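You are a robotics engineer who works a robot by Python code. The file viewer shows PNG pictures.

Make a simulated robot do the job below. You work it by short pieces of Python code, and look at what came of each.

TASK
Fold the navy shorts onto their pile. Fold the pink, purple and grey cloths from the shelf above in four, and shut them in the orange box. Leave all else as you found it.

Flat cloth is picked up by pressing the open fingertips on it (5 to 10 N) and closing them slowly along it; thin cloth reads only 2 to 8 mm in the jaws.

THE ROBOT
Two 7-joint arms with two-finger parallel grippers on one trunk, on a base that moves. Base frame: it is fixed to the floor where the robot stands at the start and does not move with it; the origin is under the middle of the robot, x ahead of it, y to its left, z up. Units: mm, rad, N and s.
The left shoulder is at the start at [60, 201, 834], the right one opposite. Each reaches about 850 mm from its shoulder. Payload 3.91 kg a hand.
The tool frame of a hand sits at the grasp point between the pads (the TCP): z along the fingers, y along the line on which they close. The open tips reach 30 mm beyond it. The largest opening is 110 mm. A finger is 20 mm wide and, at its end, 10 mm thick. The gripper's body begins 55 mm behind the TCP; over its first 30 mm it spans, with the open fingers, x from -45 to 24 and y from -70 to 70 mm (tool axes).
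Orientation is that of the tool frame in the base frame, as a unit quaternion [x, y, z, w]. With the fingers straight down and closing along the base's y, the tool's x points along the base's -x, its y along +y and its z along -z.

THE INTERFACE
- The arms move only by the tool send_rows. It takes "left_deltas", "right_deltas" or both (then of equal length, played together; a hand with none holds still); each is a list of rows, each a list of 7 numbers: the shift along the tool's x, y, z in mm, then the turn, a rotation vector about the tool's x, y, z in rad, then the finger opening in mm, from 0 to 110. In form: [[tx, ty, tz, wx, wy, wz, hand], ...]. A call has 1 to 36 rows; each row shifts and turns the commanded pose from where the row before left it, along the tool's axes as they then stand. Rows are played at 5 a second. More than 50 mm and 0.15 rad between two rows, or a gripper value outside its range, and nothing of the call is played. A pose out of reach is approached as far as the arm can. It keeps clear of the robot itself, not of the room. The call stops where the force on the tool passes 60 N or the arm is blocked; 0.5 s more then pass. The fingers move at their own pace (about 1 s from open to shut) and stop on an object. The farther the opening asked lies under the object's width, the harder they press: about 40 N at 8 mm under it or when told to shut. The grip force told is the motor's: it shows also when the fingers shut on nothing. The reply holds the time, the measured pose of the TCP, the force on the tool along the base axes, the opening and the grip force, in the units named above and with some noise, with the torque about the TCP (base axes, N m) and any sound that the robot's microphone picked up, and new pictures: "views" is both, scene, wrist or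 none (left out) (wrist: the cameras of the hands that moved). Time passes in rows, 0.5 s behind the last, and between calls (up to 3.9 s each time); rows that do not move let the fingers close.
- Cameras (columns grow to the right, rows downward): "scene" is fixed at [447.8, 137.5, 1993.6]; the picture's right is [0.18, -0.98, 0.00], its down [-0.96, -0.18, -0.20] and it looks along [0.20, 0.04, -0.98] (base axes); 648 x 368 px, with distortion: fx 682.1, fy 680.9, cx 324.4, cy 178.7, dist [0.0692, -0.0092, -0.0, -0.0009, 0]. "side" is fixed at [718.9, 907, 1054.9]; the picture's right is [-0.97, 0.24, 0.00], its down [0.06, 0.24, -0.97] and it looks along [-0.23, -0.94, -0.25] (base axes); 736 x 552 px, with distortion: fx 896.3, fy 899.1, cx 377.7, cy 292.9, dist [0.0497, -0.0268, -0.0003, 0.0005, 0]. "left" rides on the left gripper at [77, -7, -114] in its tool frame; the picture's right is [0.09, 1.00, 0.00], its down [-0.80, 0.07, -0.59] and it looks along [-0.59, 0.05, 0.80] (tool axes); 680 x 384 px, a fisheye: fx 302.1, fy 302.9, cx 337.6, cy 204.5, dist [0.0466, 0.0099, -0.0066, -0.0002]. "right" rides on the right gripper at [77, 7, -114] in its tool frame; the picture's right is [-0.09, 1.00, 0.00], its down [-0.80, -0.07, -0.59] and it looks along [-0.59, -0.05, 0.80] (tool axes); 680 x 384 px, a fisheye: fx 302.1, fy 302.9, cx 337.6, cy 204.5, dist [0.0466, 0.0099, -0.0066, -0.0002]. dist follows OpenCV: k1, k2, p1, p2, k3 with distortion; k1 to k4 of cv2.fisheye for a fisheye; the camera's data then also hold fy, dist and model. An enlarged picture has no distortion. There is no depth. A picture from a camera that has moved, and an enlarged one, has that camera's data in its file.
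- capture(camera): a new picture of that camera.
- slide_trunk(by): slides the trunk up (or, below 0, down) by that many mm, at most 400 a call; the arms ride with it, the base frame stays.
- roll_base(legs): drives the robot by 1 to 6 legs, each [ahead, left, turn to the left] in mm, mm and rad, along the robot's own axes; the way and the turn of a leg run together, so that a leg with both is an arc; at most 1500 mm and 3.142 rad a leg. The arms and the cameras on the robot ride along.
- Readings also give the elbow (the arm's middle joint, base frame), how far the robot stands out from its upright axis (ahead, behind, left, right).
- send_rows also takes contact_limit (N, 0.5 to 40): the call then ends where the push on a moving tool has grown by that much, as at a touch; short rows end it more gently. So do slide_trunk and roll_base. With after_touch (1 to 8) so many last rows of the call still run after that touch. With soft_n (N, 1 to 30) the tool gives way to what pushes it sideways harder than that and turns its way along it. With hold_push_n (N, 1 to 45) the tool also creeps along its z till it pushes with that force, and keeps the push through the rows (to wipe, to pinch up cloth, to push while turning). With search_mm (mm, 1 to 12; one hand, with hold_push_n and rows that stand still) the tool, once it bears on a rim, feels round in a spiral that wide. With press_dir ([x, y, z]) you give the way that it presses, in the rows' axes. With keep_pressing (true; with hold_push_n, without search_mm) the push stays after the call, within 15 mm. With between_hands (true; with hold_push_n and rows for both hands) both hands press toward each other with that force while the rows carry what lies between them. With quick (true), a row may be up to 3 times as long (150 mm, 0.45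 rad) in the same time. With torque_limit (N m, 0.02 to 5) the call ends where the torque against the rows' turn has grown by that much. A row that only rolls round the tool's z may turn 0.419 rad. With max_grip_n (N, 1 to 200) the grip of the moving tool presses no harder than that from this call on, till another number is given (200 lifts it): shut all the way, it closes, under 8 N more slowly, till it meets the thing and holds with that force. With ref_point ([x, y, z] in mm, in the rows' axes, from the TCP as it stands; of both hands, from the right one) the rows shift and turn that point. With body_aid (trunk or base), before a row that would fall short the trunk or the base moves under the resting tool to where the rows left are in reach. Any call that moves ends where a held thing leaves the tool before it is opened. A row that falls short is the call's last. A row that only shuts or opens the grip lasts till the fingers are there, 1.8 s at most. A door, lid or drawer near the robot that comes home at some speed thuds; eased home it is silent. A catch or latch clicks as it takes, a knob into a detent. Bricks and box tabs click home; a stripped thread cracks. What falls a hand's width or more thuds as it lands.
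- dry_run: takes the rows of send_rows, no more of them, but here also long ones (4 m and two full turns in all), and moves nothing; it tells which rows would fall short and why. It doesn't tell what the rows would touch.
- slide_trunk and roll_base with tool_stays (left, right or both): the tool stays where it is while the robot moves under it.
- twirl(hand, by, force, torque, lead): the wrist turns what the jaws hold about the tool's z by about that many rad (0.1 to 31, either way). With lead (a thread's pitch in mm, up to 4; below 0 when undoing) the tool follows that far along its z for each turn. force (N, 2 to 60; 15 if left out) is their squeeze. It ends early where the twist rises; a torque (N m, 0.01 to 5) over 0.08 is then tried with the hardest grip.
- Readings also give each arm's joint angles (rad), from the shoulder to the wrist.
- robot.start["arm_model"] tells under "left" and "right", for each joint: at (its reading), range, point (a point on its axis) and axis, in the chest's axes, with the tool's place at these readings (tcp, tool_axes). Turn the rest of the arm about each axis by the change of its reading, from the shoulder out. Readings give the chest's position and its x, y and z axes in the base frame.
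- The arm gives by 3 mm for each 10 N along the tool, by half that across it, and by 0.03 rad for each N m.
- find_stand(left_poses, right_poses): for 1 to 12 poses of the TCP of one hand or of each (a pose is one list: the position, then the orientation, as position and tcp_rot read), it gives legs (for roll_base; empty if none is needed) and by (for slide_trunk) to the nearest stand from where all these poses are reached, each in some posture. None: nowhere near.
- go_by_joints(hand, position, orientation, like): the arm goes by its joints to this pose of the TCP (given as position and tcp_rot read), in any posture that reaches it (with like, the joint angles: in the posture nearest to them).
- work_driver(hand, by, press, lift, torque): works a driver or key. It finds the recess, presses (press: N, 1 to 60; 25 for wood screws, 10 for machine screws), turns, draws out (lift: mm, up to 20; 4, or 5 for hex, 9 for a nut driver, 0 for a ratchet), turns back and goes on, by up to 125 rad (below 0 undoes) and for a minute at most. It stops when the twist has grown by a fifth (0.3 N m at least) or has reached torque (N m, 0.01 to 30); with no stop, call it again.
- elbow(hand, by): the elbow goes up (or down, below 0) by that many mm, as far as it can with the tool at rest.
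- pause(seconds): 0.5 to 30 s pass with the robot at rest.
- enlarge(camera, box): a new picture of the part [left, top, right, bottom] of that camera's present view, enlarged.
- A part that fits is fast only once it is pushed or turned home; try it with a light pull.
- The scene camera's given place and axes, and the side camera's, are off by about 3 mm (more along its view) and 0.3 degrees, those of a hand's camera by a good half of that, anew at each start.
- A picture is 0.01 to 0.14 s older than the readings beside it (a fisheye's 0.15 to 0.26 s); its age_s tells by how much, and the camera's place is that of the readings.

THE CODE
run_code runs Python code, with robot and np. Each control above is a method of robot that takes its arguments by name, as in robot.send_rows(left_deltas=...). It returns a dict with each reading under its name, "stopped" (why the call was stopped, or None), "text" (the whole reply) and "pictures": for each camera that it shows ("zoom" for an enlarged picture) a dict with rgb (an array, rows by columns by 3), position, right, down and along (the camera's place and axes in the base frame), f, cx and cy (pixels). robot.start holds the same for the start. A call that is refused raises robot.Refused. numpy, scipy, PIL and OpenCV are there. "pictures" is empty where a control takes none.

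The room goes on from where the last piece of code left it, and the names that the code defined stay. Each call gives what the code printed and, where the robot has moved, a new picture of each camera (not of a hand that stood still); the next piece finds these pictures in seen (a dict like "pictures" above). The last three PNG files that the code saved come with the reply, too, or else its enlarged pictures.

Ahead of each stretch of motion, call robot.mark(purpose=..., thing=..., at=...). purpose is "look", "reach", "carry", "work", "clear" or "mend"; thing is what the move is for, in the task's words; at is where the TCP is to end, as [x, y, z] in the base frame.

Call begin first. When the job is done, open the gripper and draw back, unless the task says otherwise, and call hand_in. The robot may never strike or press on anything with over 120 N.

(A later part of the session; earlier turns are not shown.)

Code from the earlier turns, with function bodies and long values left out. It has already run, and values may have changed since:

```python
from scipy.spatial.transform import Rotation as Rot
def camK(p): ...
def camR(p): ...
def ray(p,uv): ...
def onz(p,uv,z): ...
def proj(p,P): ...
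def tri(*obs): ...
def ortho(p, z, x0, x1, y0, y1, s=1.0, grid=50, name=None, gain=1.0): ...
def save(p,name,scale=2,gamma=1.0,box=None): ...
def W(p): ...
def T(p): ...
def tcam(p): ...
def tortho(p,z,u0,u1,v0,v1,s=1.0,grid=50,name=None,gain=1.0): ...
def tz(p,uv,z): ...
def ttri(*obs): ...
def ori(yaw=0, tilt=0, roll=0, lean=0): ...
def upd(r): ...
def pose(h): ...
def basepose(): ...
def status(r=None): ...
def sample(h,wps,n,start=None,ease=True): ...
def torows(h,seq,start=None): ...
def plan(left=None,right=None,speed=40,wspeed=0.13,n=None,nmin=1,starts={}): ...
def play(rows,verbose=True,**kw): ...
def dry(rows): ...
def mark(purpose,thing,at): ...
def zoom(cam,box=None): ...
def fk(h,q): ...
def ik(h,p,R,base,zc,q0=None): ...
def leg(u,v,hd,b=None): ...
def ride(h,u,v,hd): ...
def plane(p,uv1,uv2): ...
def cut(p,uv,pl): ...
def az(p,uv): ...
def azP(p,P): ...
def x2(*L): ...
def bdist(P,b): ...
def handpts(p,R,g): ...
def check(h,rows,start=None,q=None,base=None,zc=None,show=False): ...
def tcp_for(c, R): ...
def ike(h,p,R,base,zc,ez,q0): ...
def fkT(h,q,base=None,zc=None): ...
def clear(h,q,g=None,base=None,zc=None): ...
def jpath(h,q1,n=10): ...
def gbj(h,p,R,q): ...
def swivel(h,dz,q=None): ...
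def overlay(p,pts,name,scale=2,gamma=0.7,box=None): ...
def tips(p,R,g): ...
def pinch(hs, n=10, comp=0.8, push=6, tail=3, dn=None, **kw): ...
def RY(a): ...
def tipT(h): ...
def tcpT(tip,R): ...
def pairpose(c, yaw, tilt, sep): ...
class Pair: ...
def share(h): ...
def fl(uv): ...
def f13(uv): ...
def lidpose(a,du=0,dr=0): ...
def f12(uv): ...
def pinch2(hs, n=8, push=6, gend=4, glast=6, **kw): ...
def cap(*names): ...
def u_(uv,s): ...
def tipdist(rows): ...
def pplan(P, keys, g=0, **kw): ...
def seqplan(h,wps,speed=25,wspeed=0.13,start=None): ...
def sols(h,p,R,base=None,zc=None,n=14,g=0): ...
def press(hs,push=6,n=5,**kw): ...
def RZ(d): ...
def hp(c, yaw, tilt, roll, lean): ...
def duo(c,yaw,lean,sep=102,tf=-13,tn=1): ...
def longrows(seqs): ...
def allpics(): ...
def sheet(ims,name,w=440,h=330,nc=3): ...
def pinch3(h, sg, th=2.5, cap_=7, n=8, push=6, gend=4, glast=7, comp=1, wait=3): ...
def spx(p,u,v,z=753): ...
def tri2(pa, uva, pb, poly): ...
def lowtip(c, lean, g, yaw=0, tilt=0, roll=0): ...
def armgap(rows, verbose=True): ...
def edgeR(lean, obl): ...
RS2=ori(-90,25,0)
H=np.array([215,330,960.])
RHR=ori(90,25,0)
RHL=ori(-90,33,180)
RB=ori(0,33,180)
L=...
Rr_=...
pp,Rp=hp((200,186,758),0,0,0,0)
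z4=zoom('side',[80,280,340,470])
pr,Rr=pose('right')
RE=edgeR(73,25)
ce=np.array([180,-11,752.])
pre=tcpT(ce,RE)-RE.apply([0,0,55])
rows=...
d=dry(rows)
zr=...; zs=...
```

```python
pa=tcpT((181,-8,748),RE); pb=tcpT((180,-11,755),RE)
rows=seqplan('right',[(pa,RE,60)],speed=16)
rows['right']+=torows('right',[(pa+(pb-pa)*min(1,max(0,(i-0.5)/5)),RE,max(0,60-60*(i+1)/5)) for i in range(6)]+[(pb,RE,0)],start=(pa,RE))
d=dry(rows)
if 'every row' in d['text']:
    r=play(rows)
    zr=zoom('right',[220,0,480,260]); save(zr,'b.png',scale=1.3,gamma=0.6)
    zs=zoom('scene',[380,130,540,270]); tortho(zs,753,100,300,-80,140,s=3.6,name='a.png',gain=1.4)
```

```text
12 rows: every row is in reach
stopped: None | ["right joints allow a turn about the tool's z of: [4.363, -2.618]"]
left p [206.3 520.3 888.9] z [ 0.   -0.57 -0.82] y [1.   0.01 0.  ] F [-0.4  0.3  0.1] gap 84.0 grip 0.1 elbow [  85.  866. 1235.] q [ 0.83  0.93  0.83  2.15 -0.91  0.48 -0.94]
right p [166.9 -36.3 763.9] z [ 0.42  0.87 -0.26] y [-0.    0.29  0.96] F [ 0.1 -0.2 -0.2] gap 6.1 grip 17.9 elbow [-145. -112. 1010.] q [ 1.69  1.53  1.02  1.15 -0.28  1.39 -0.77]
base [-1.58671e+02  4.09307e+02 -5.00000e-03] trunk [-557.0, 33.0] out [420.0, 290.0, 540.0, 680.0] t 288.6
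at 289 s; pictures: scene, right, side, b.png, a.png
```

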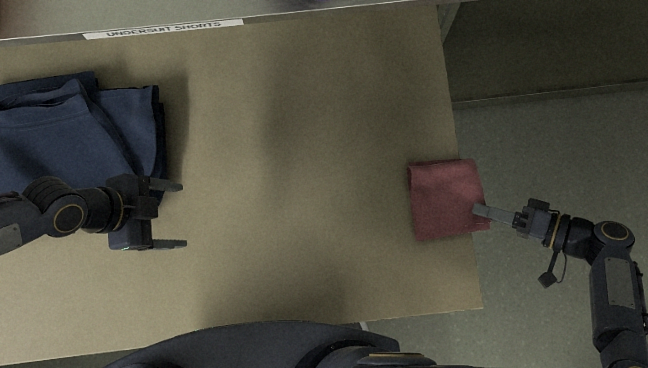

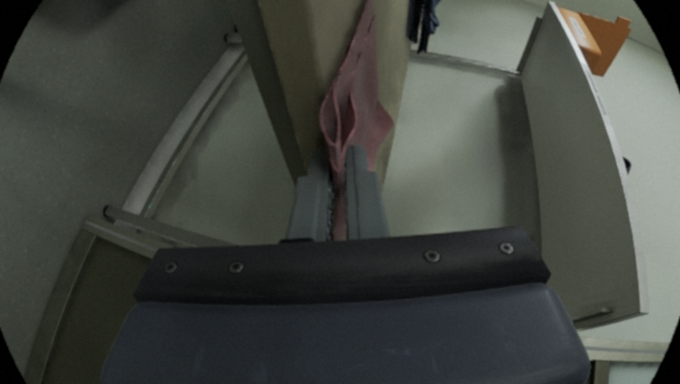

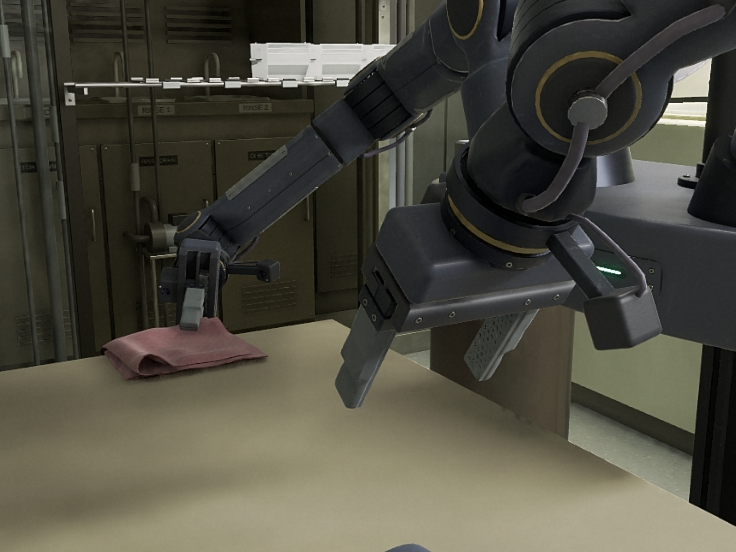

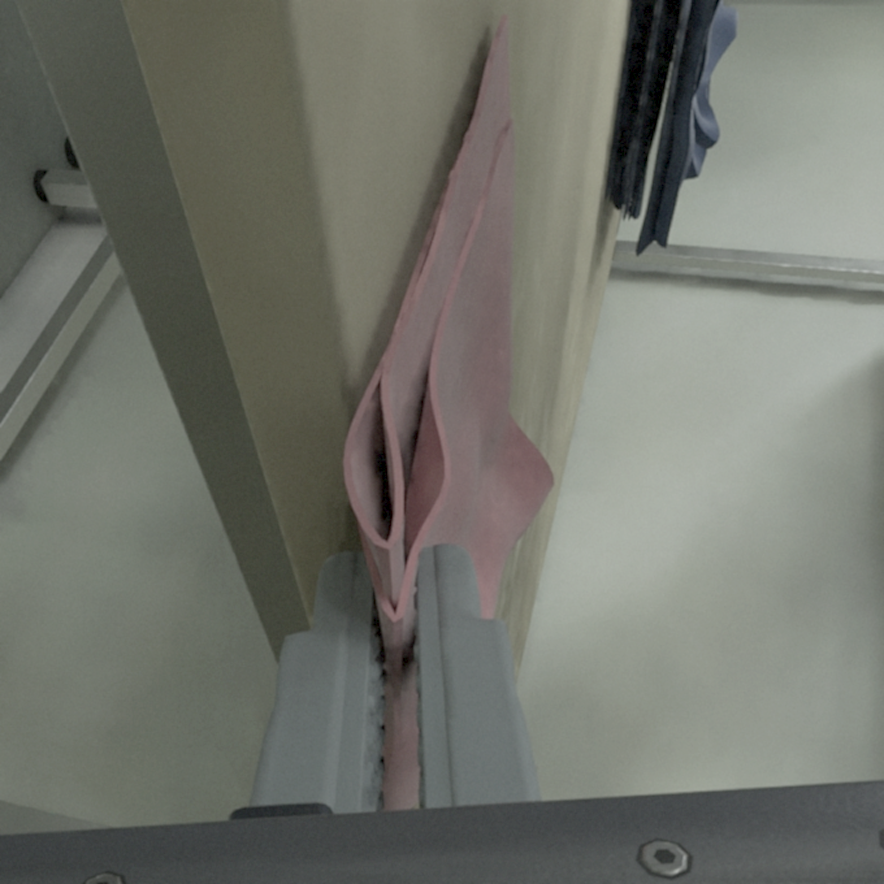

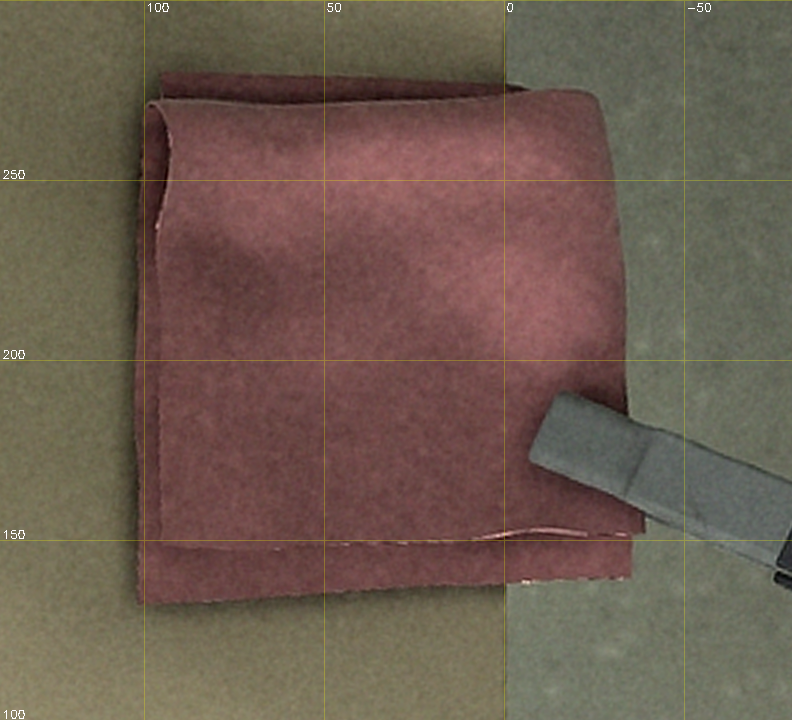

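```python
H=np.array([250,320,935.]); RHR=ori(90,27,0); RHL=ori(-90,33,180)
kr=[(0.14,tcpT((181,-4,795),edgeR(52,25)),edgeR(52,25),0),(0.32,tcpT((184,28,848),edgeR(24,25)),edgeR(24,25),0),(0.48,tcpT((192,85,895),edgeR(0,26)),edgeR(0,26),0),(0.76,tcpT((222,215,928),ori(48,27,0)),ori(48,27,0),0),(1,tcpT(H,RHR),RHR,0)]
pL=tcpT(H+[0,85,75],RHL)
kl=[(0.33,tcpT((225,480,920),ori(-90,34,-60)),ori(-90,34,-60),70),(0.66,tcpT((242,445,975),ori(-90,33,-120)),ori(-90,33,-120),55),(1,pL,RHL,46)]
rows=plan(left=kl,right=kr,speed=32,wspeed=0.145)
check('right',rows); check('left',rows); d=dry(rows); m=armgap(rows)
if 'every row' in d['text'] and m>0:
    mark('carry','pink cloth',tcpT(H,RHR)); r=play(rows)
    zl=zoom('left',[220,20,560,260]); save(zl,'a.png',scale=1.3,gamma=0.6)
    zd=zoom('side',[150,60,450,400]); save(zd,'b.png',scale=1.3,gamma=0.6)
```

```text
right ik err 0.0 joint margin 0.21 {'shelf': (87, 23), 'table': (-20, 0)} elbow [  84.   26. 1330.] q [ 0.47  0.66  0.67  2.   -0.47  0.64 -1.11]
left ik err 0.0 joint margin 0.51 {'shelf': (87, 21)} elbow [  64.  697. 1396.] q [-0.09  0.5   0.25  1.94  0.16  0.65  1.75]
24 rows: every row is in reach
arm gap [505. 497. 485. 474. 461. 445. 423. 396. 367. 336. 304. 281. 266. 252.
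 238. 224. 209. 191. 171. 150. 129. 107.  89.  81.]
stopped: None | ["left joints allow a turn about the tool's z of: [5.76, -1.92]", "right joints allow a turn about the tool's z of: [5.411, -2.443]"]
left p [ 249.7  421.7 1034.9] z [ 0.   -0.54 -0.84] y [-1. -0. -0.] F [-0.4  0.2  0. ] gap 47.9 grip 0.1 elbow [  60.  694. 1399.] q [-0.11  0.49  0.22  1.94  0.18  0.65  1.74]
right p [250.2 306.9 962.5] z [ 0.    0.45 -0.89] y [-1.  0. -0.] F [ 0.  -0.3 -0.4] gap 4.8 grip 39.7 elbow [  84.    4. 1309.] q [ 0.58  0.72  0.83  2.   -0.65  0.69 -0.95]
base [-1.58671e+02  4.09307e+02 -5.00000e-03] trunk [-557.0, 33.0] out [470.0, 290.0, 360.0, 480.0] t 294.9
at 295 s; pictures: scene, right, left, side, a.png, b.png
```

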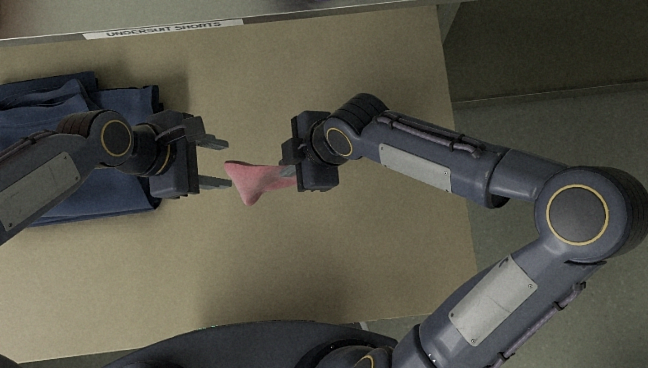

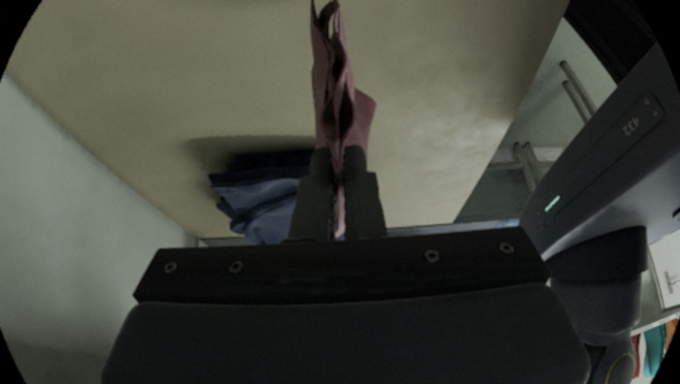

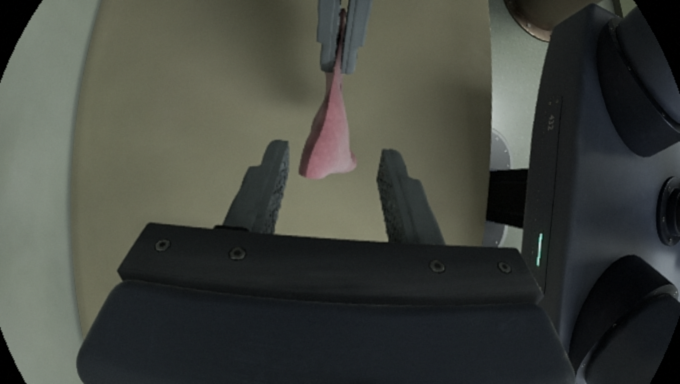

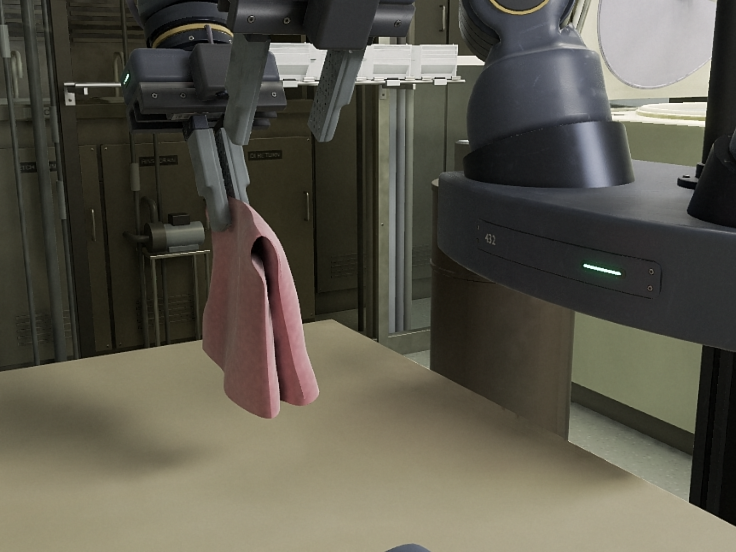

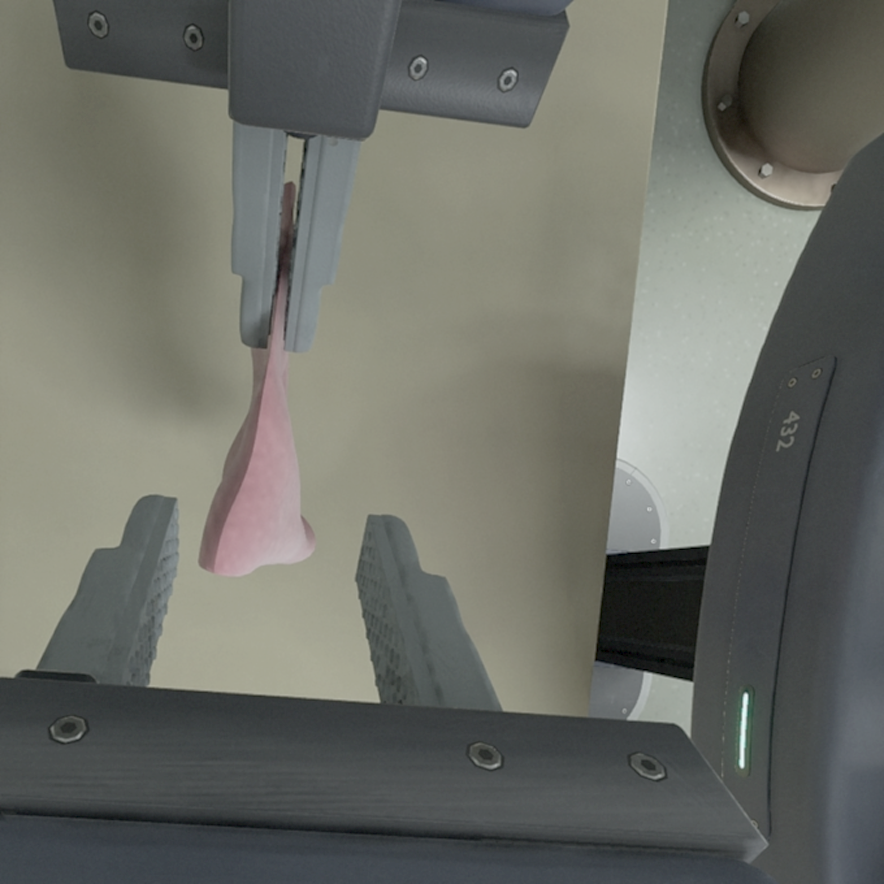

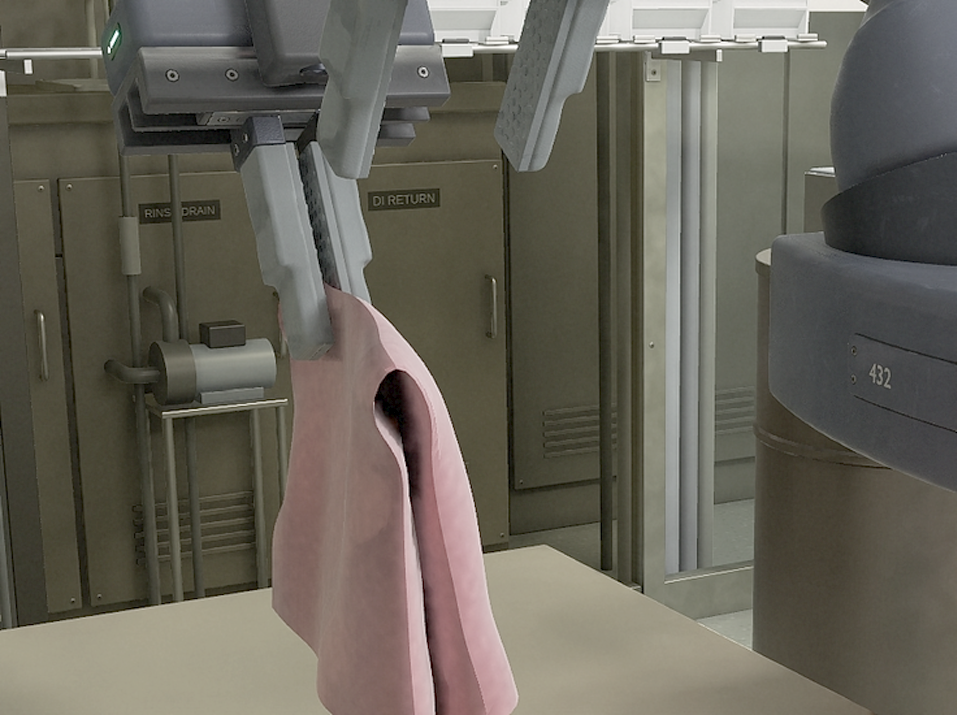

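```python
for uv in [(330,287),(350,296),(372,312),(400,340),(425,368),(392,372)]:
    print(cut(zd,[np.array(uv)/1.3],(np.array([1,0,0.]),249))[0],end=' ')
print()
print(tz(zl,np.array([(277,345),(268,410),(258,470),(240,560),(200,565),(290,565),(315,545)])/1.3,955))
tl=np.array([250,349,933.])
rows=seqplan('left',[[(0.55,tcpT(tl,RHL)-RHL.apply([0,0,42]),RHL,46),(1,tcpT(tl,RHL),RHL,44)]],speed=16)
d=dry(rows); armgap(rows)
```

```text
[249. 311. 957.] [249. 330. 956.] [249. 349. 953.] [249. 372. 947.] [249. 392. 941.] [249. 365. 935.] 
[[251.2 334.7 955. ]
 [252.7 357.3 955. ]
 [254.8 378.4 955. ]
 [258.9 410.6 955. ]
 [273.  413.4 955. ]
 [240.8 411.  955. ]
 [232.4 403.2 955. ]]
8 rows: every row is in reach
arm gap [78. 74. 64. 51. 38. 27. 20. 18.]
at 295 s; pictures: scene, side
```

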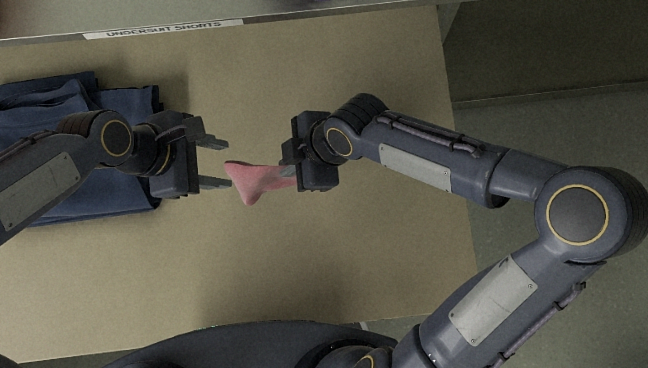

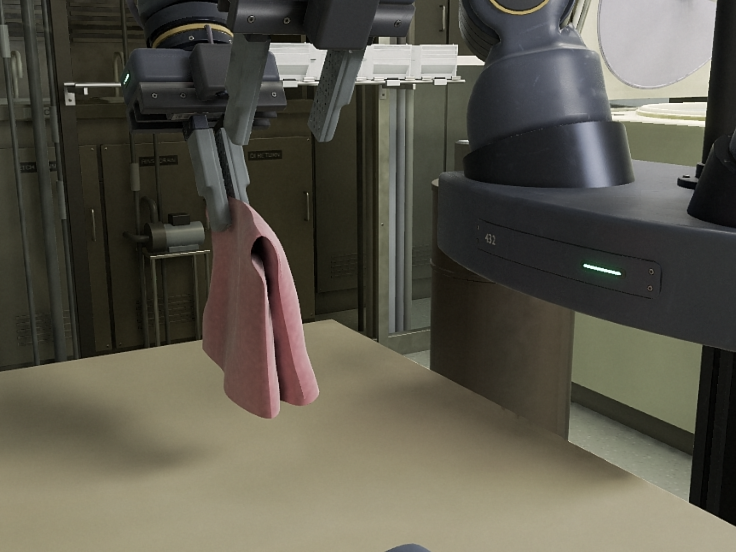

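```python
tl=np.array([251,347,931.])
rows=seqplan('left',[[(0.55,tcpT(tl,RHL)-RHL.apply([0,0,42]),RHL,48),(1,tcpT(tl,RHL),RHL,48)],(None,0)],speed=16)
d=dry(rows)
if 'every row' in d['text']:
    mark('reach','pink cloth',tcpT(tl,RHL)); r=play(rows,max_grip_n=30)
    zl=zoom('left',[220,20,460,260]); save(zl,'a.png',scale=1.3,gamma=0.6)
```

```text
9 rows: every row is in reach
stopped: None | ["left joints allow a turn about the tool's z of: [5.934, -1.92]"]
left p [251.  363.1 956.3] z [-0.   -0.55 -0.84] y [-1.  0.  0.] F [0.6 0.1 0.1] gap 4.8 grip 39.5 elbow [ 130.  650. 1359.] q [-0.2   0.76  0.2   1.92  0.18  0.4   1.75]
right p [250.2 306.8 962.7] z [ 0.01  0.45 -0.89] y [-1.  0. -0.] F [-0.9 -0.2  0.4] gap 4.8 grip 39.9 elbow [  84.    4. 1309.] q [ 0.58  0.72  0.83  2.01 -0.65  0.69 -0.95]
base [-1.58671e+02  4.09307e+02 -5.00000e-03] trunk [-557.0, 33.0] out [470.0, 290.0, 310.0, 480.0] t 298.9
at 299 s; pictures: scene, left, side, a.png
```

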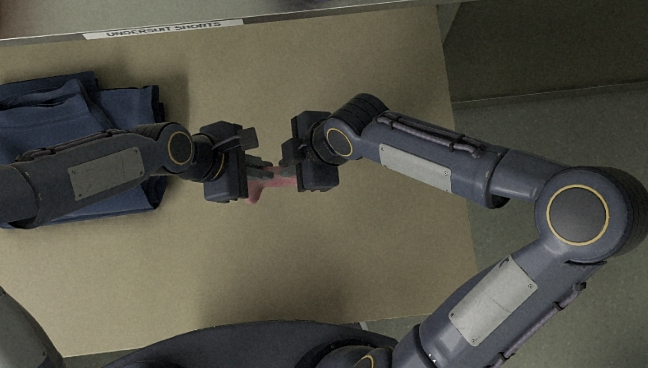

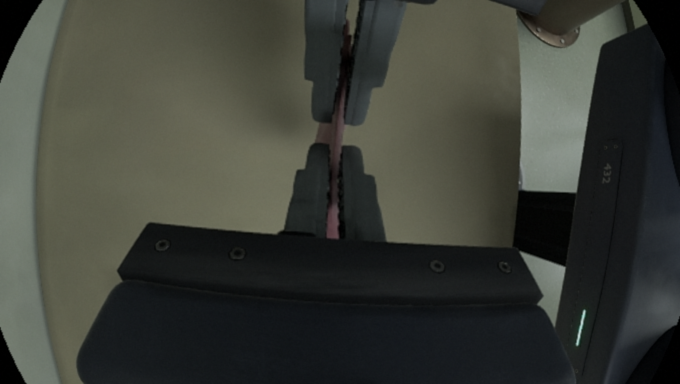

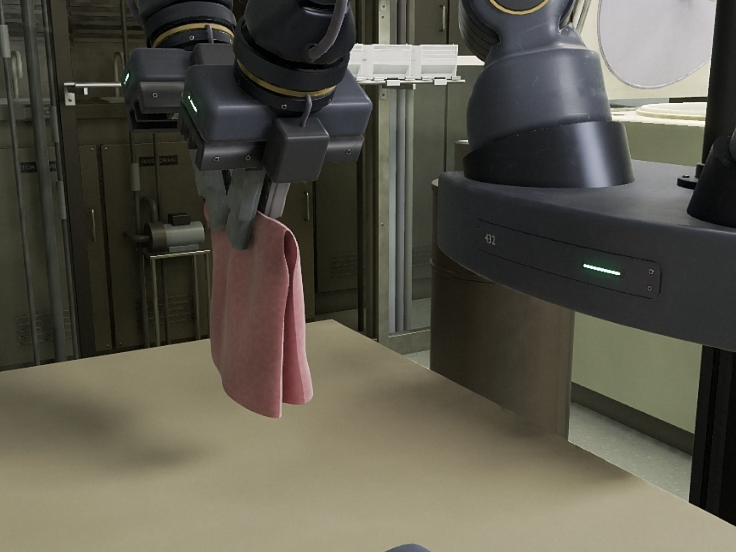

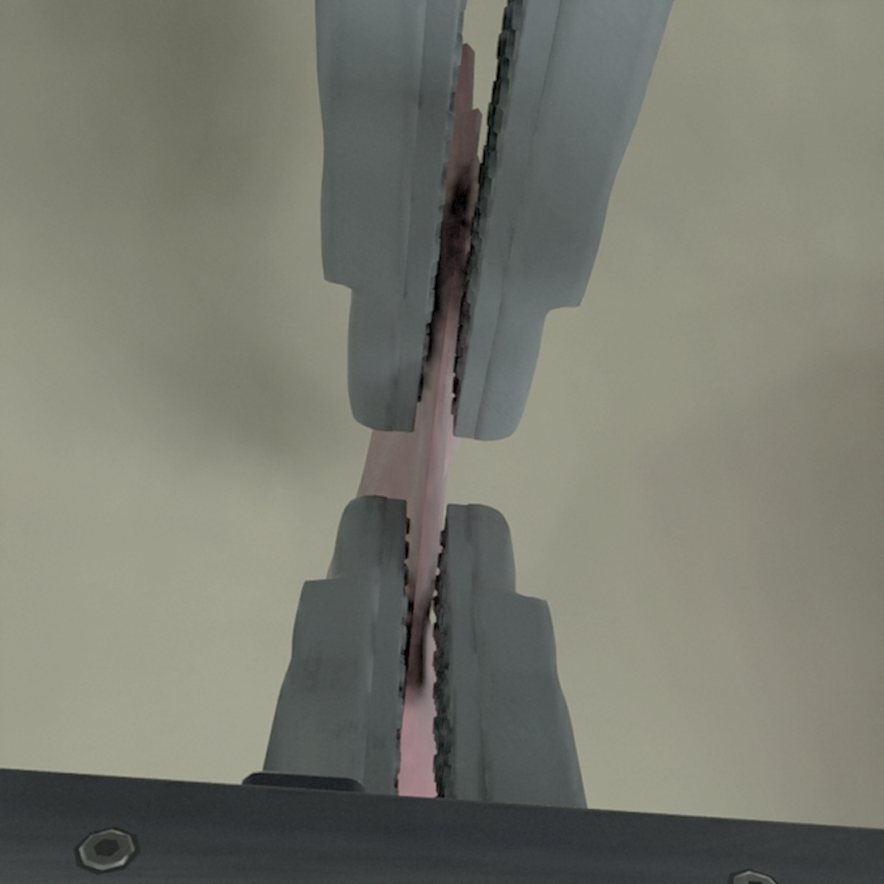

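```python
pr,Rr=pose('right'); pl,Rl=pose('left')
mark('clear','pink cloth',pr-Rr.apply([0,0,60]))
r=play({'right':[[0,0,0,0,0,0,30],[0,0,-8,0,0,0,36],[0,0,-18,0,0,0,36]]},verbose=False)
pr,Rr=pose('right')
RWAIT=ori(95,80,0); pWAIT=tcpT((215,170,935),RWAIT)
def Lk(t,tip,yaw,tilt,g=0): R=ori(yaw,tilt,180); return (t,tcpT(tip,R),R,g)
kl=[Lk(0.12,(262,372,975),-90,33),Lk(0.38,(298,440,1120),-88,33),Lk(0.62,(312,490,1285),-72,34),Lk(0.82,(390,545,1340),-35,36),Lk(1,(490,590,1338),0,37)]
kr=[(0.15,pr-Rr.apply([0,0,45]),Rr,36),(0.7,pWAIT+[3,3,3],RWAIT,36),(1,pWAIT,RWAIT,36)]
rows=plan(left=kl,right=kr,speed=36,wspeed=0.13)
check('left',rows,show=True); check('right',rows); d=dry(rows); m=armgap(rows)
```

```text
0 [252. 366. 961.] [ 128.  652. 1360.] [ 252.  477. 1133.] [-0.19  0.75  0.2   1.91  0.18  0.41  1.75] 0
1 [255. 372. 971.] [ 121.  657. 1366.] [ 255.  484. 1143.] [-0.19  0.72  0.2   1.91  0.18  0.45  1.75] 0
2 [258. 380. 985.] [ 111.  663. 1372.] [ 258.  492. 1157.] [-0.18  0.68  0.2   1.9   0.18  0.5   1.75] 0
3 [ 262.  389. 1001.] [ 101.  670. 1379.] [ 262.  500. 1173.] [-0.17  0.64  0.2   1.89  0.18  0.55  1.75] 0
4 [ 267.  398. 1018.] [  89.  676. 1386.] [ 266.  509. 1190.] [-0.16  0.6   0.2   1.87  0.18  0.61  1.76] 0
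5 [ 273.  408. 1037.] [  78.  682. 1392.] [ 271.  519. 1209.] [-0.16  0.56  0.19  1.84  0.18  0.68  1.77] 0
6 [ 279.  418. 1058.] [  66.  687. 1398.] [ 277.  530. 1230.] [-0.15  0.52  0.19  1.81  0.18  0.75  1.77] 0
7 [ 285.  429. 1080.] [  55.  692. 1403.] [ 283.  540. 1252.] [-0.14  0.48  0.19  1.77  0.17  0.83  1.78] 0
8 [ 290.  439. 1103.] [  45.  695. 1407.] [ 288.  551. 1274.] [-0.14  0.44  0.18  1.73  0.17  0.9   1.8 ] 0
9 [ 295.  449. 1126.] [  35.  699. 1410.] [ 291.  560. 1298.] [-0.13  0.41  0.18  1.68  0.17  0.98  1.81] 0
10 [ 298.  458. 1149.] [  26.  701. 1414.] [ 293.  569. 1321.] [-0.13  0.38  0.18  1.63  0.17  1.05  1.83] 0
11 [ 300.  466. 1175.] [  13.  704. 1418.] [ 290.  578. 1347.] [-0.14  0.34  0.17  1.59  0.16  1.1   1.88] 0
12 [ 301.  474. 1205.] [   2.  705. 1421.] [ 286.  586. 1376.] [-0.15  0.3   0.16  1.54  0.16  1.16  1.95] 0
13 [ 302.  481. 1234.] [  -8.  707. 1424.] [ 282.  593. 1405.] [-0.17  0.28  0.16  1.48  0.15  1.23  2.01] 0
14 [ 303.  489. 1263.] [ -15.  707. 1426.] [ 278.  600. 1434.] [-0.18  0.26  0.15  1.41  0.14  1.29  2.07] 0
15 [ 304.  496. 1288.] [ -19.  707. 1427.] [ 275.  607. 1458.] [-0.19  0.24  0.15  1.35  0.13  1.34  2.13] 0
16 [ 306.  505. 1307.] [ -22.  708. 1427.] [ 272.  614. 1477.] [-0.2   0.23  0.14  1.29  0.12  1.38  2.18] 0
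17 [ 311.  513. 1322.] [ -28.  708. 1428.] [ 264.  619. 1491.] [-0.22  0.22  0.13  1.26  0.09  1.37  2.28] 0
18 [ 321.  523. 1336.] [ -29.  707. 1429.] [ 261.  623. 1505.] [-0.24  0.21  0.11  1.22  0.04  1.36  2.4 ] 0
19 [ 335.  533. 1349.] [ -26.  705. 1429.] [ 263.  625. 1517.] [-0.26  0.22  0.09  1.17 -0.    1.36  2.51] 0
20 [ 352.  542. 1358.] [ -20.  701. 1429.] [ 267.  626. 1525.] [-0.28  0.25  0.07  1.11 -0.06  1.35  2.62] 0
21 [ 368.  551. 1364.] [ -13.  696. 1428.] [ 274.  625. 1530.] [-0.3   0.27  0.04  1.07 -0.11  1.33  2.73] 0
22 [ 385.  560. 1364.] [  -6.  691. 1427.] [ 281.  622. 1530.] [-0.32  0.3   0.01  1.04 -0.17  1.3   2.84] 0
23 [ 403.  567. 1364.] [   4.  680. 1427.] [ 291.  616. 1529.] [-0.38  0.33 -0.08  1.   -0.21  1.28  2.95] 0
24 [ 423.  575. 1364.] [  10.  637. 1432.] [ 305.  609. 1529.] [-0.66  0.42 -0.56  0.94 -0.02  1.26  2.95] 0
25 [ 444.  582. 1363.] [  28.  590. 1425.] [ 323.  601. 1528.] [-0.78  0.56 -0.94  0.86  0.22  1.27  2.95] 0
26 [ 464.  588. 1362.] [  56.  549. 1407.] [ 341.  593. 1526.] [-0.79  0.71 -1.25  0.76  0.49  1.33  2.95] 0
27 [ 472.  590. 1362.] [  71.  532. 1394.] [ 349.  590. 1526.] [-0.78  0.79 -1.41  0.72  0.65  1.37  2.95] 0
left ik err 0.0 joint margin 0.05 {'shelf': (35, 10), 'box': (72, 27)} elbow [  71.  532. 1394.] q [-0.78  0.79 -1.41  0.72  0.65  1.37  2.95]
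right ik err 0.0 joint margin 0.63 {'shelf': (88, 6)} elbow [ -48. -126. 1089.] q [ 1.4   1.29  1.14  1.61 -0.2   1.38 -1.92]
28 rows: every row is in reach
arm gap [ 33.  42.  54.  66.  78.  94. 117. 144. 175. 207. 241. 276. 314. 352.
 388. 420. 448. 470. 491. 510. 529. 544. 556. 568. 581. 595. 558. 535.]
at 301 s; pictures: scene, right, side
```

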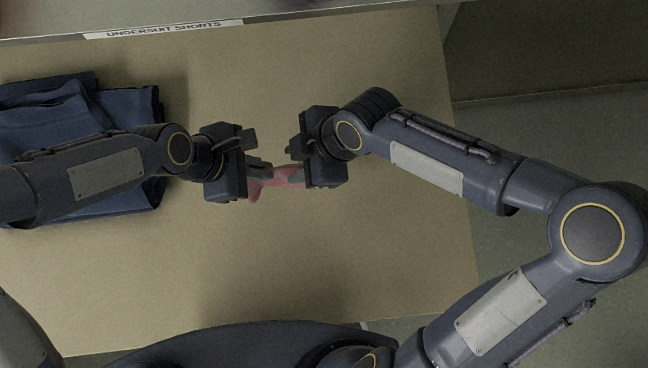

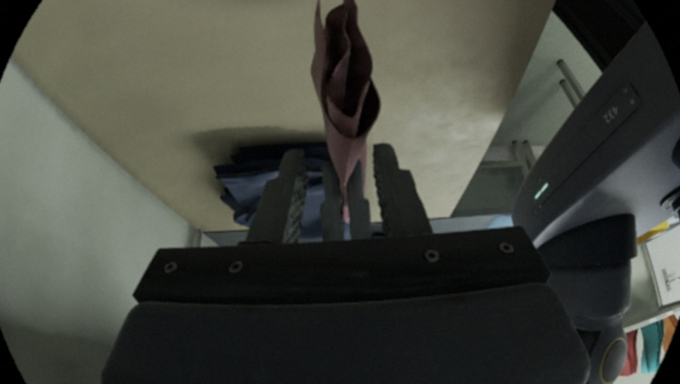

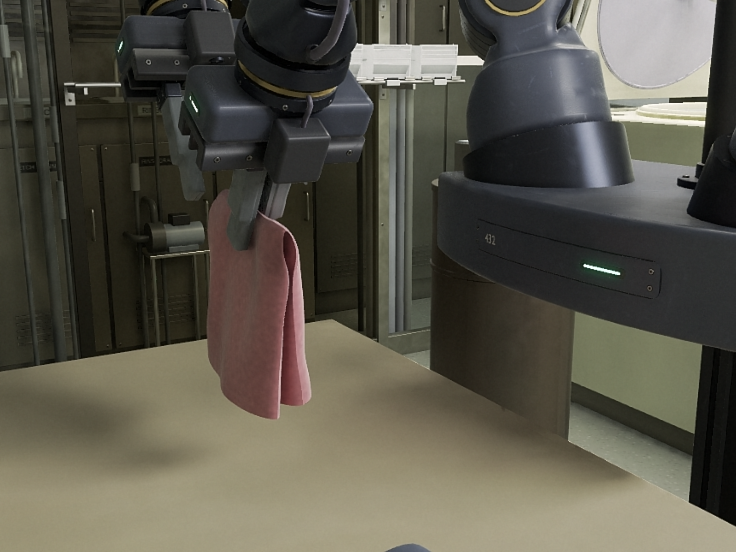

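```python
kl=[Lk(0.12,(262,372,975),-90,33),Lk(0.38,(298,440,1120),-88,33),Lk(0.62,(312,490,1285),-72,34),Lk(0.82,(390,545,1340),-42,36),Lk(1,(492,595,1338),-14,37)]
kin=[Lk(0.3,(515,665,1305),-9,35),Lk(0.55,(526,720,1275),-6,34),Lk(0.8,(530,765,1243),-4,33),Lk(1,(531,798,1210),-3,33)]
seq=sample('left',kl,24)+sample('left',kin,10,start=(kl[-1][1],kl[-1][2]))
allr={'left':torows('left',seq)}; d=dry(allr); check('left',allr)
rows=plan(left=kl,right=kr,speed=36,wspeed=0.13); d2=dry(rows)
if 'every row' in d['text'] and 'every row' in d2['text']:
    mark('carry','pink cloth',kin[-1][1]); r=play(rows)
    zl=zoom('left',[40,0,640,300]); save(zl,'a.png',scale=1.4,gamma=0.7)
```

```text
34 rows: every row is in reach
left ik err 0.0 joint margin 0.05 {'shelf': (15, 33), 'box': (0, 28), 'lid': (33, 33)} elbow [ 110.  709. 1360.] q [ 0.05  0.67 -0.32  0.67  0.07  1.19  2.75]
25 rows: every row is in reach
stopped: None | ["left joints allow a turn about the tool's z of: [6.109, 0.0]", "right joints allow a turn about the tool's z of: [5.934, -1.745]"]
left p [ 474.1  600.7 1361.8] z [ 0.58 -0.15 -0.8 ] y [-0.25 -0.97 -0.  ] F [-0.4  0.4  0. ] gap 4.4 grip 39.9 elbow [  67.  660. 1403.] q [-0.3   0.54 -0.11  0.69 -0.22  1.34  3.  ]
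right p [218.3 140.2 940.3] z [-0.09  0.98 -0.18] y [-1.   -0.09  0.01] F [ 0.3 -0.3  0.7] gap 35.7 grip 0.1 elbow [ -47. -126. 1093.] q [ 1.4   1.29  1.13  1.61 -0.2   1.38 -1.92]
base [-1.58671e+02  4.09307e+02 -5.00000e-03] trunk [-557.0, 33.0] out [660.0, 290.0, 320.0, 590.0] t 307.0
at 307 s; pictures: scene, right, left, side, a.png
```

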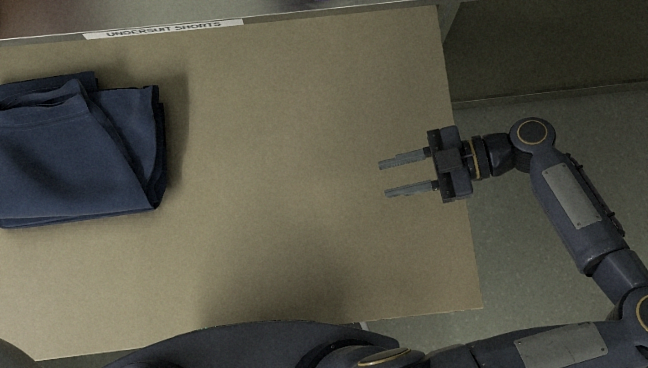

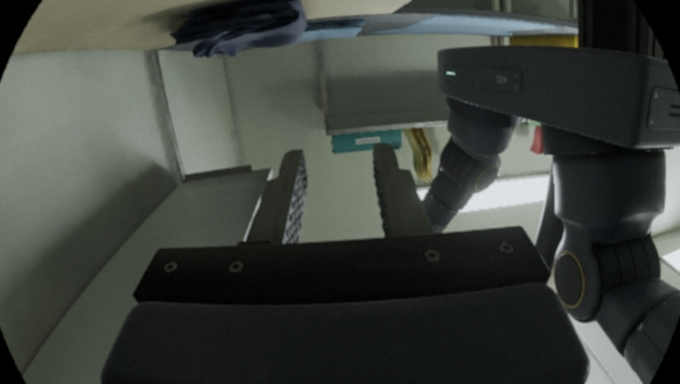

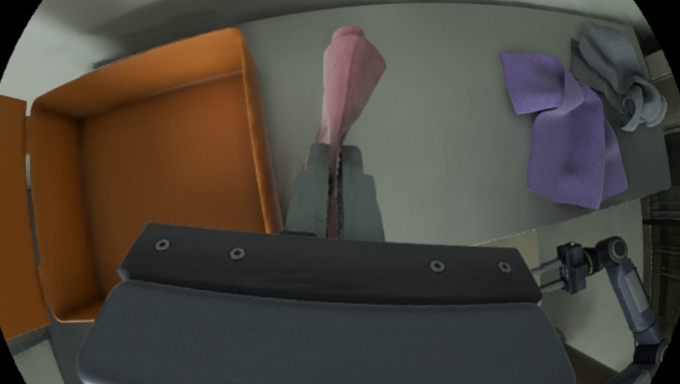

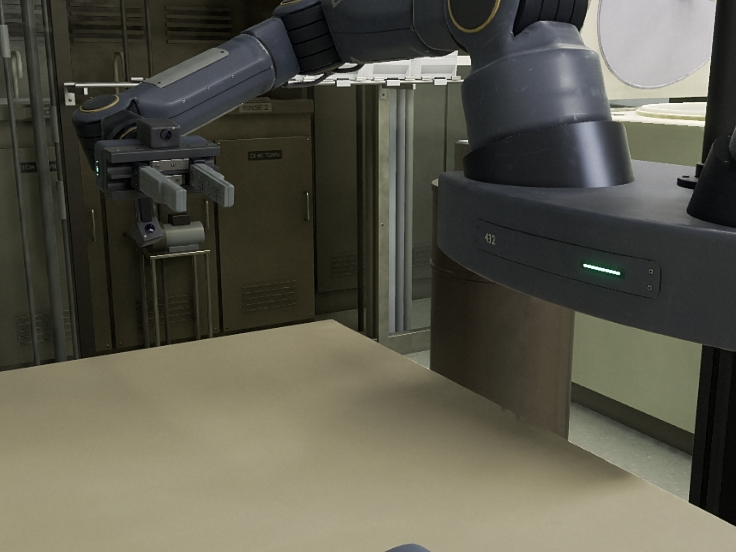

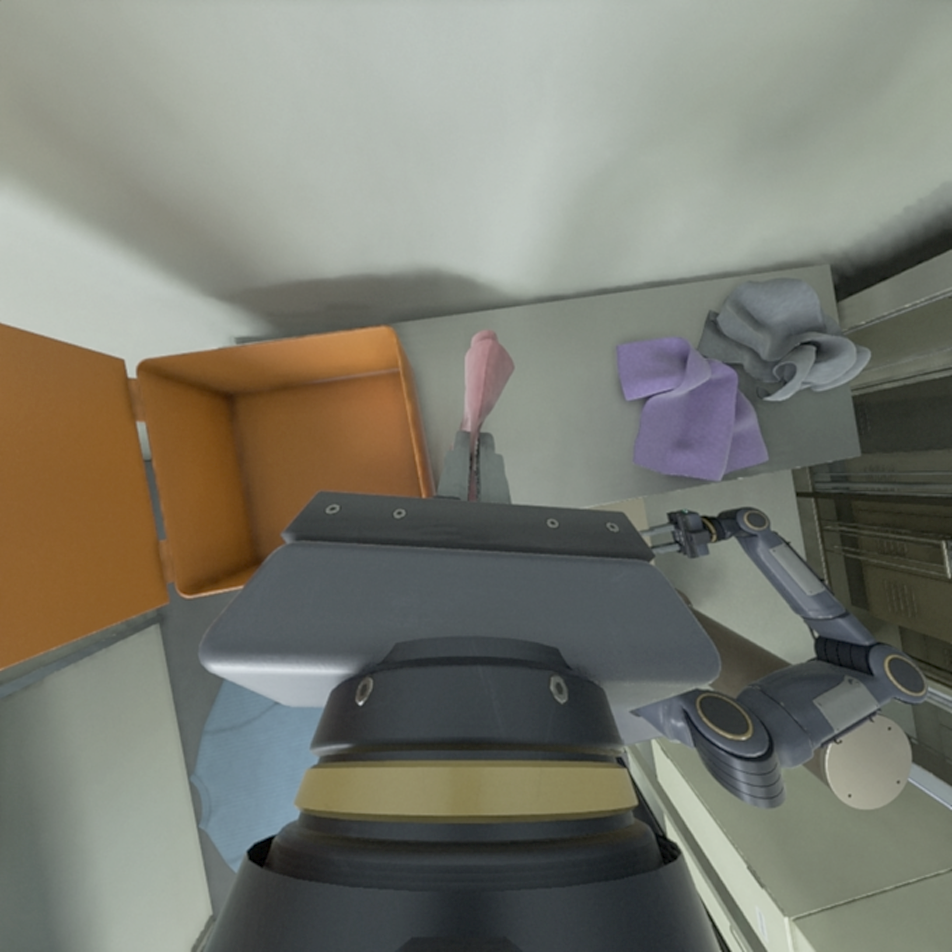

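```python
zbx=zoom('left',[10,10,300,340]); tortho(zbx,1275,370,660,620,930,s=3,name='a.png',gain=1.3)
zpg=zoom('left',[480,10,680,230]); tortho(zpg,1192,370,700,0,460,s=2.6,name='b.png',gain=1.4)
save(zpg,'c.png',scale=1.6,gamma=0.75)
ZPG1=zpg
```

```text
at 308 s; pictures: a.png, b.png, c.png
```

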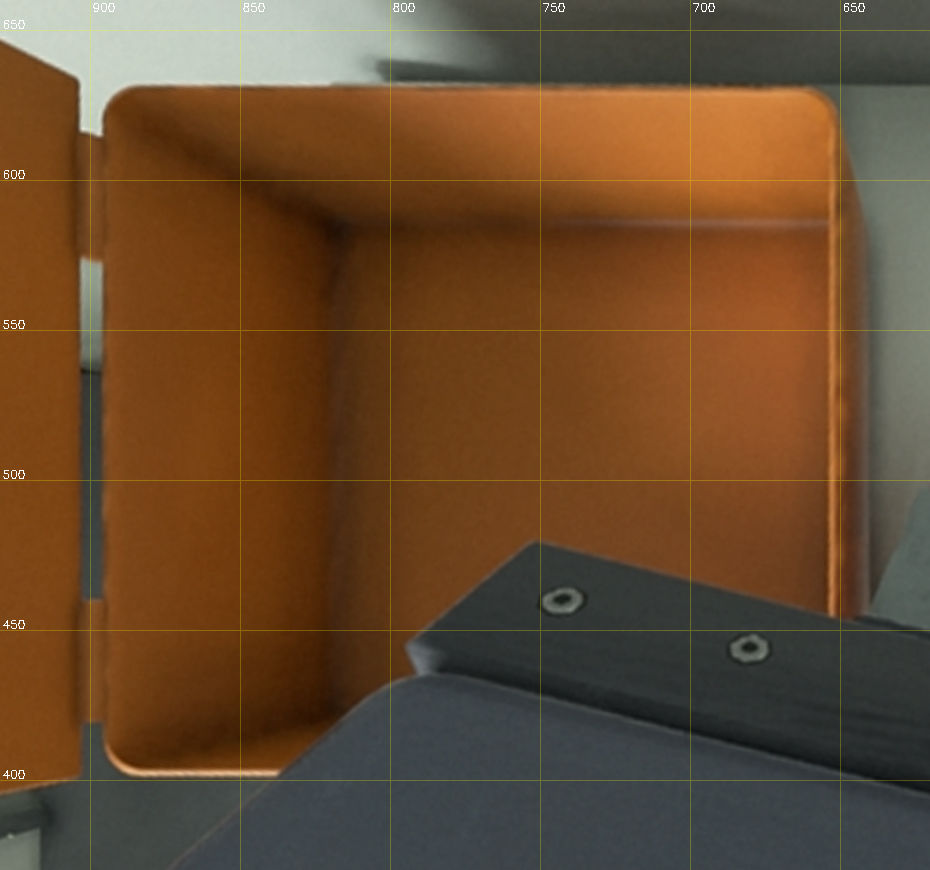

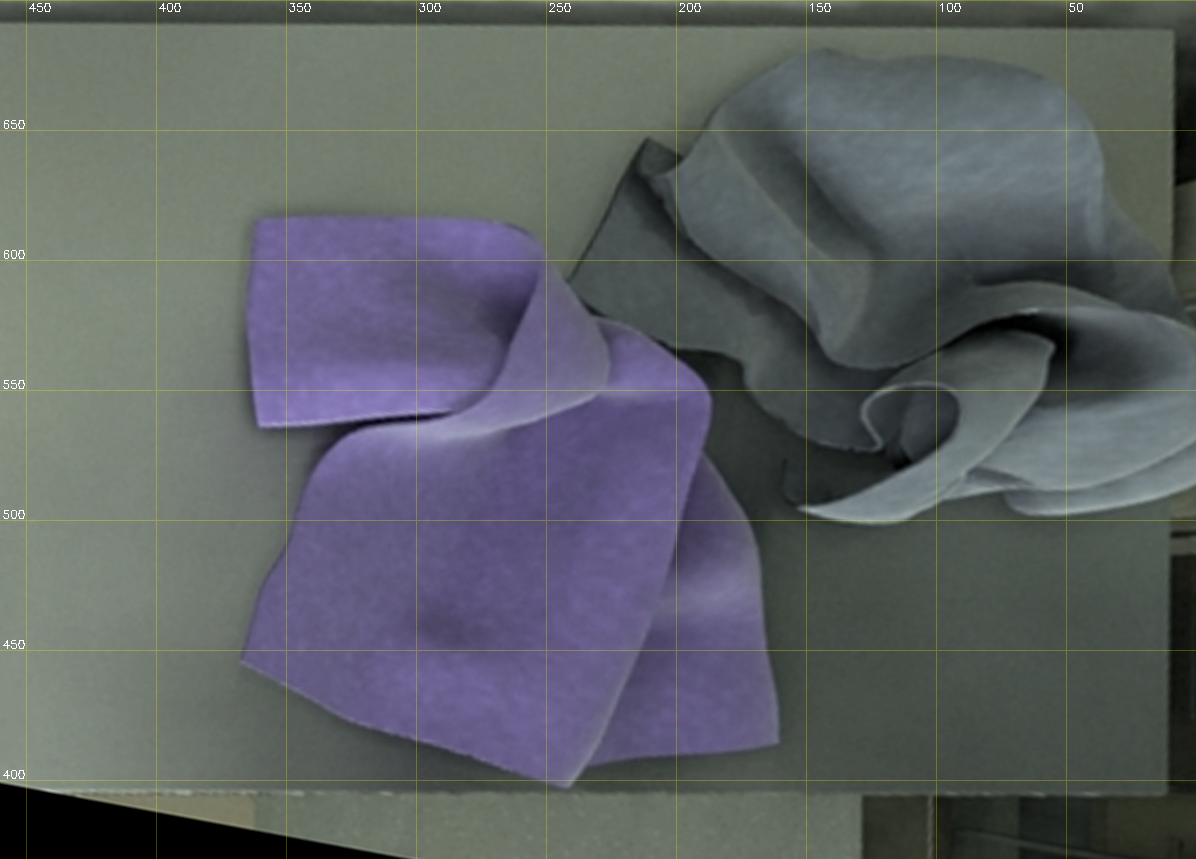

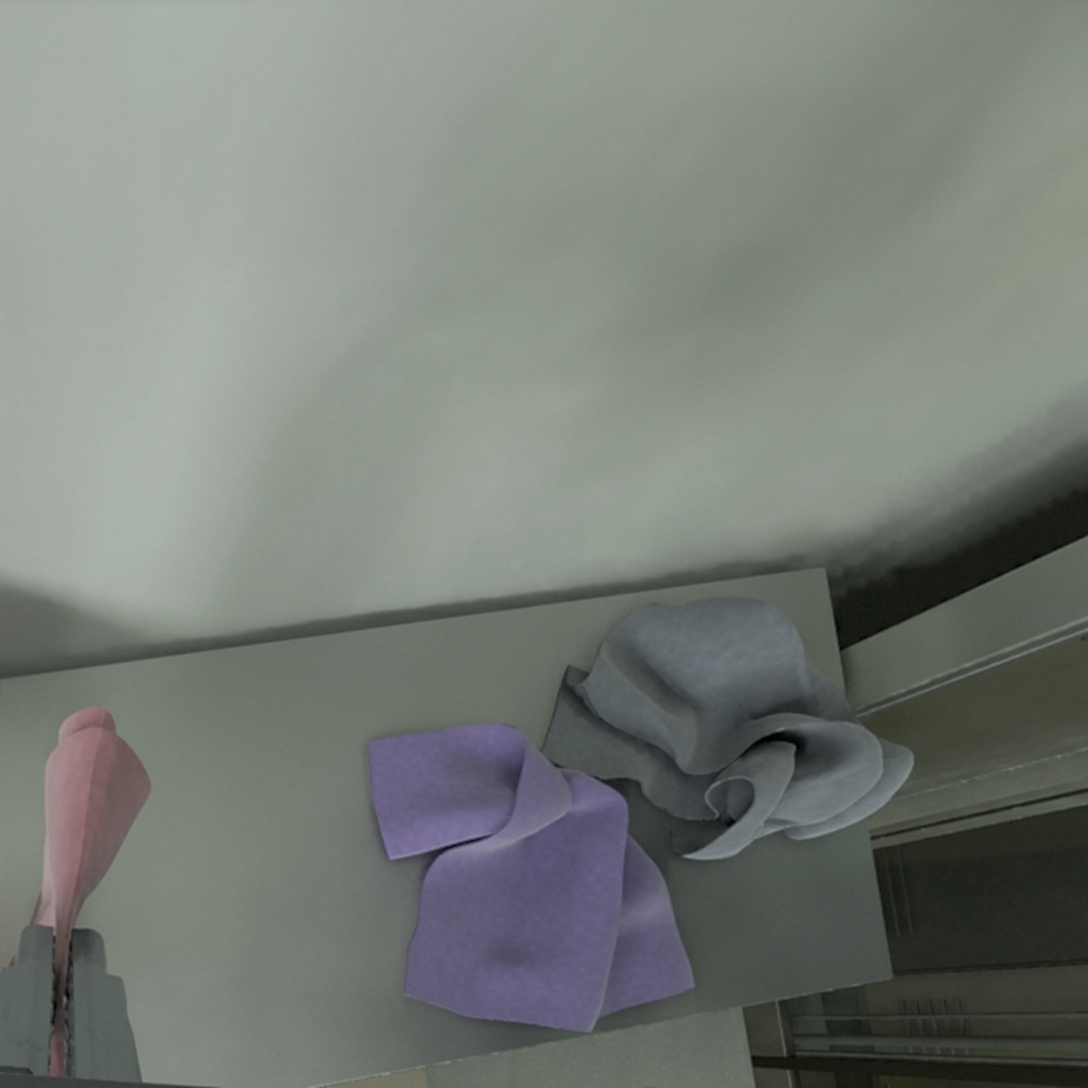

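```python
kin=[Lk(0.3,(517,665,1305),-10,35),Lk(0.55,(528,720,1275),-6,34),Lk(0.8,(532,766,1242),-4,33),Lk(1,(533,800,1211),-3,33)]
rows=plan(left=kin,speed=20)
check('left',rows); d=dry(rows)
if 'every row' in d['text']:
    r=play(rows)
    zl=zoom('left',[120,0,620,280]); save(zl,'a.png',scale=1.4,gamma=0.6)
```

```text
left ik err 0.0 joint margin 0.05 {'shelf': (16, 14), 'box': (0, 6), 'lid': (31, 14)} elbow [ 112.  714. 1356.] q [ 0.07  0.67 -0.27  0.65  0.03  1.2   2.76]
15 rows: every row is in reach
stopped: None | ["left joints allow a turn about the tool's z of: [5.934, -0.175]"]
left p [ 515.8  798.2 1238.3] z [ 0.55 -0.03 -0.83] y [-0.05 -1.    0.01] F [-0.8 -3.8  6.5] gap 5.1 grip 40.3 elbow [ 105.  724. 1357.] q [ 0.12  0.65 -0.14  0.67 -0.06  1.19  2.8 ]
right p [217.8 139.2 940.5] z [-0.09  0.98 -0.18] y [-1.   -0.09  0.01] F [ 0.3 -0.3  0.5] gap 35.7 grip 0.0 elbow [ -47. -126. 1093.] q [ 1.4   1.28  1.13  1.61 -0.2   1.38 -1.92]
base [-1.58700e+02  4.09212e+02 -5.00000e-03] trunk [-557.0, 33.0] out [700.0, 290.0, 450.0, 590.0] t 310.9
at 311 s; pictures: scene, left, side, a.png
```

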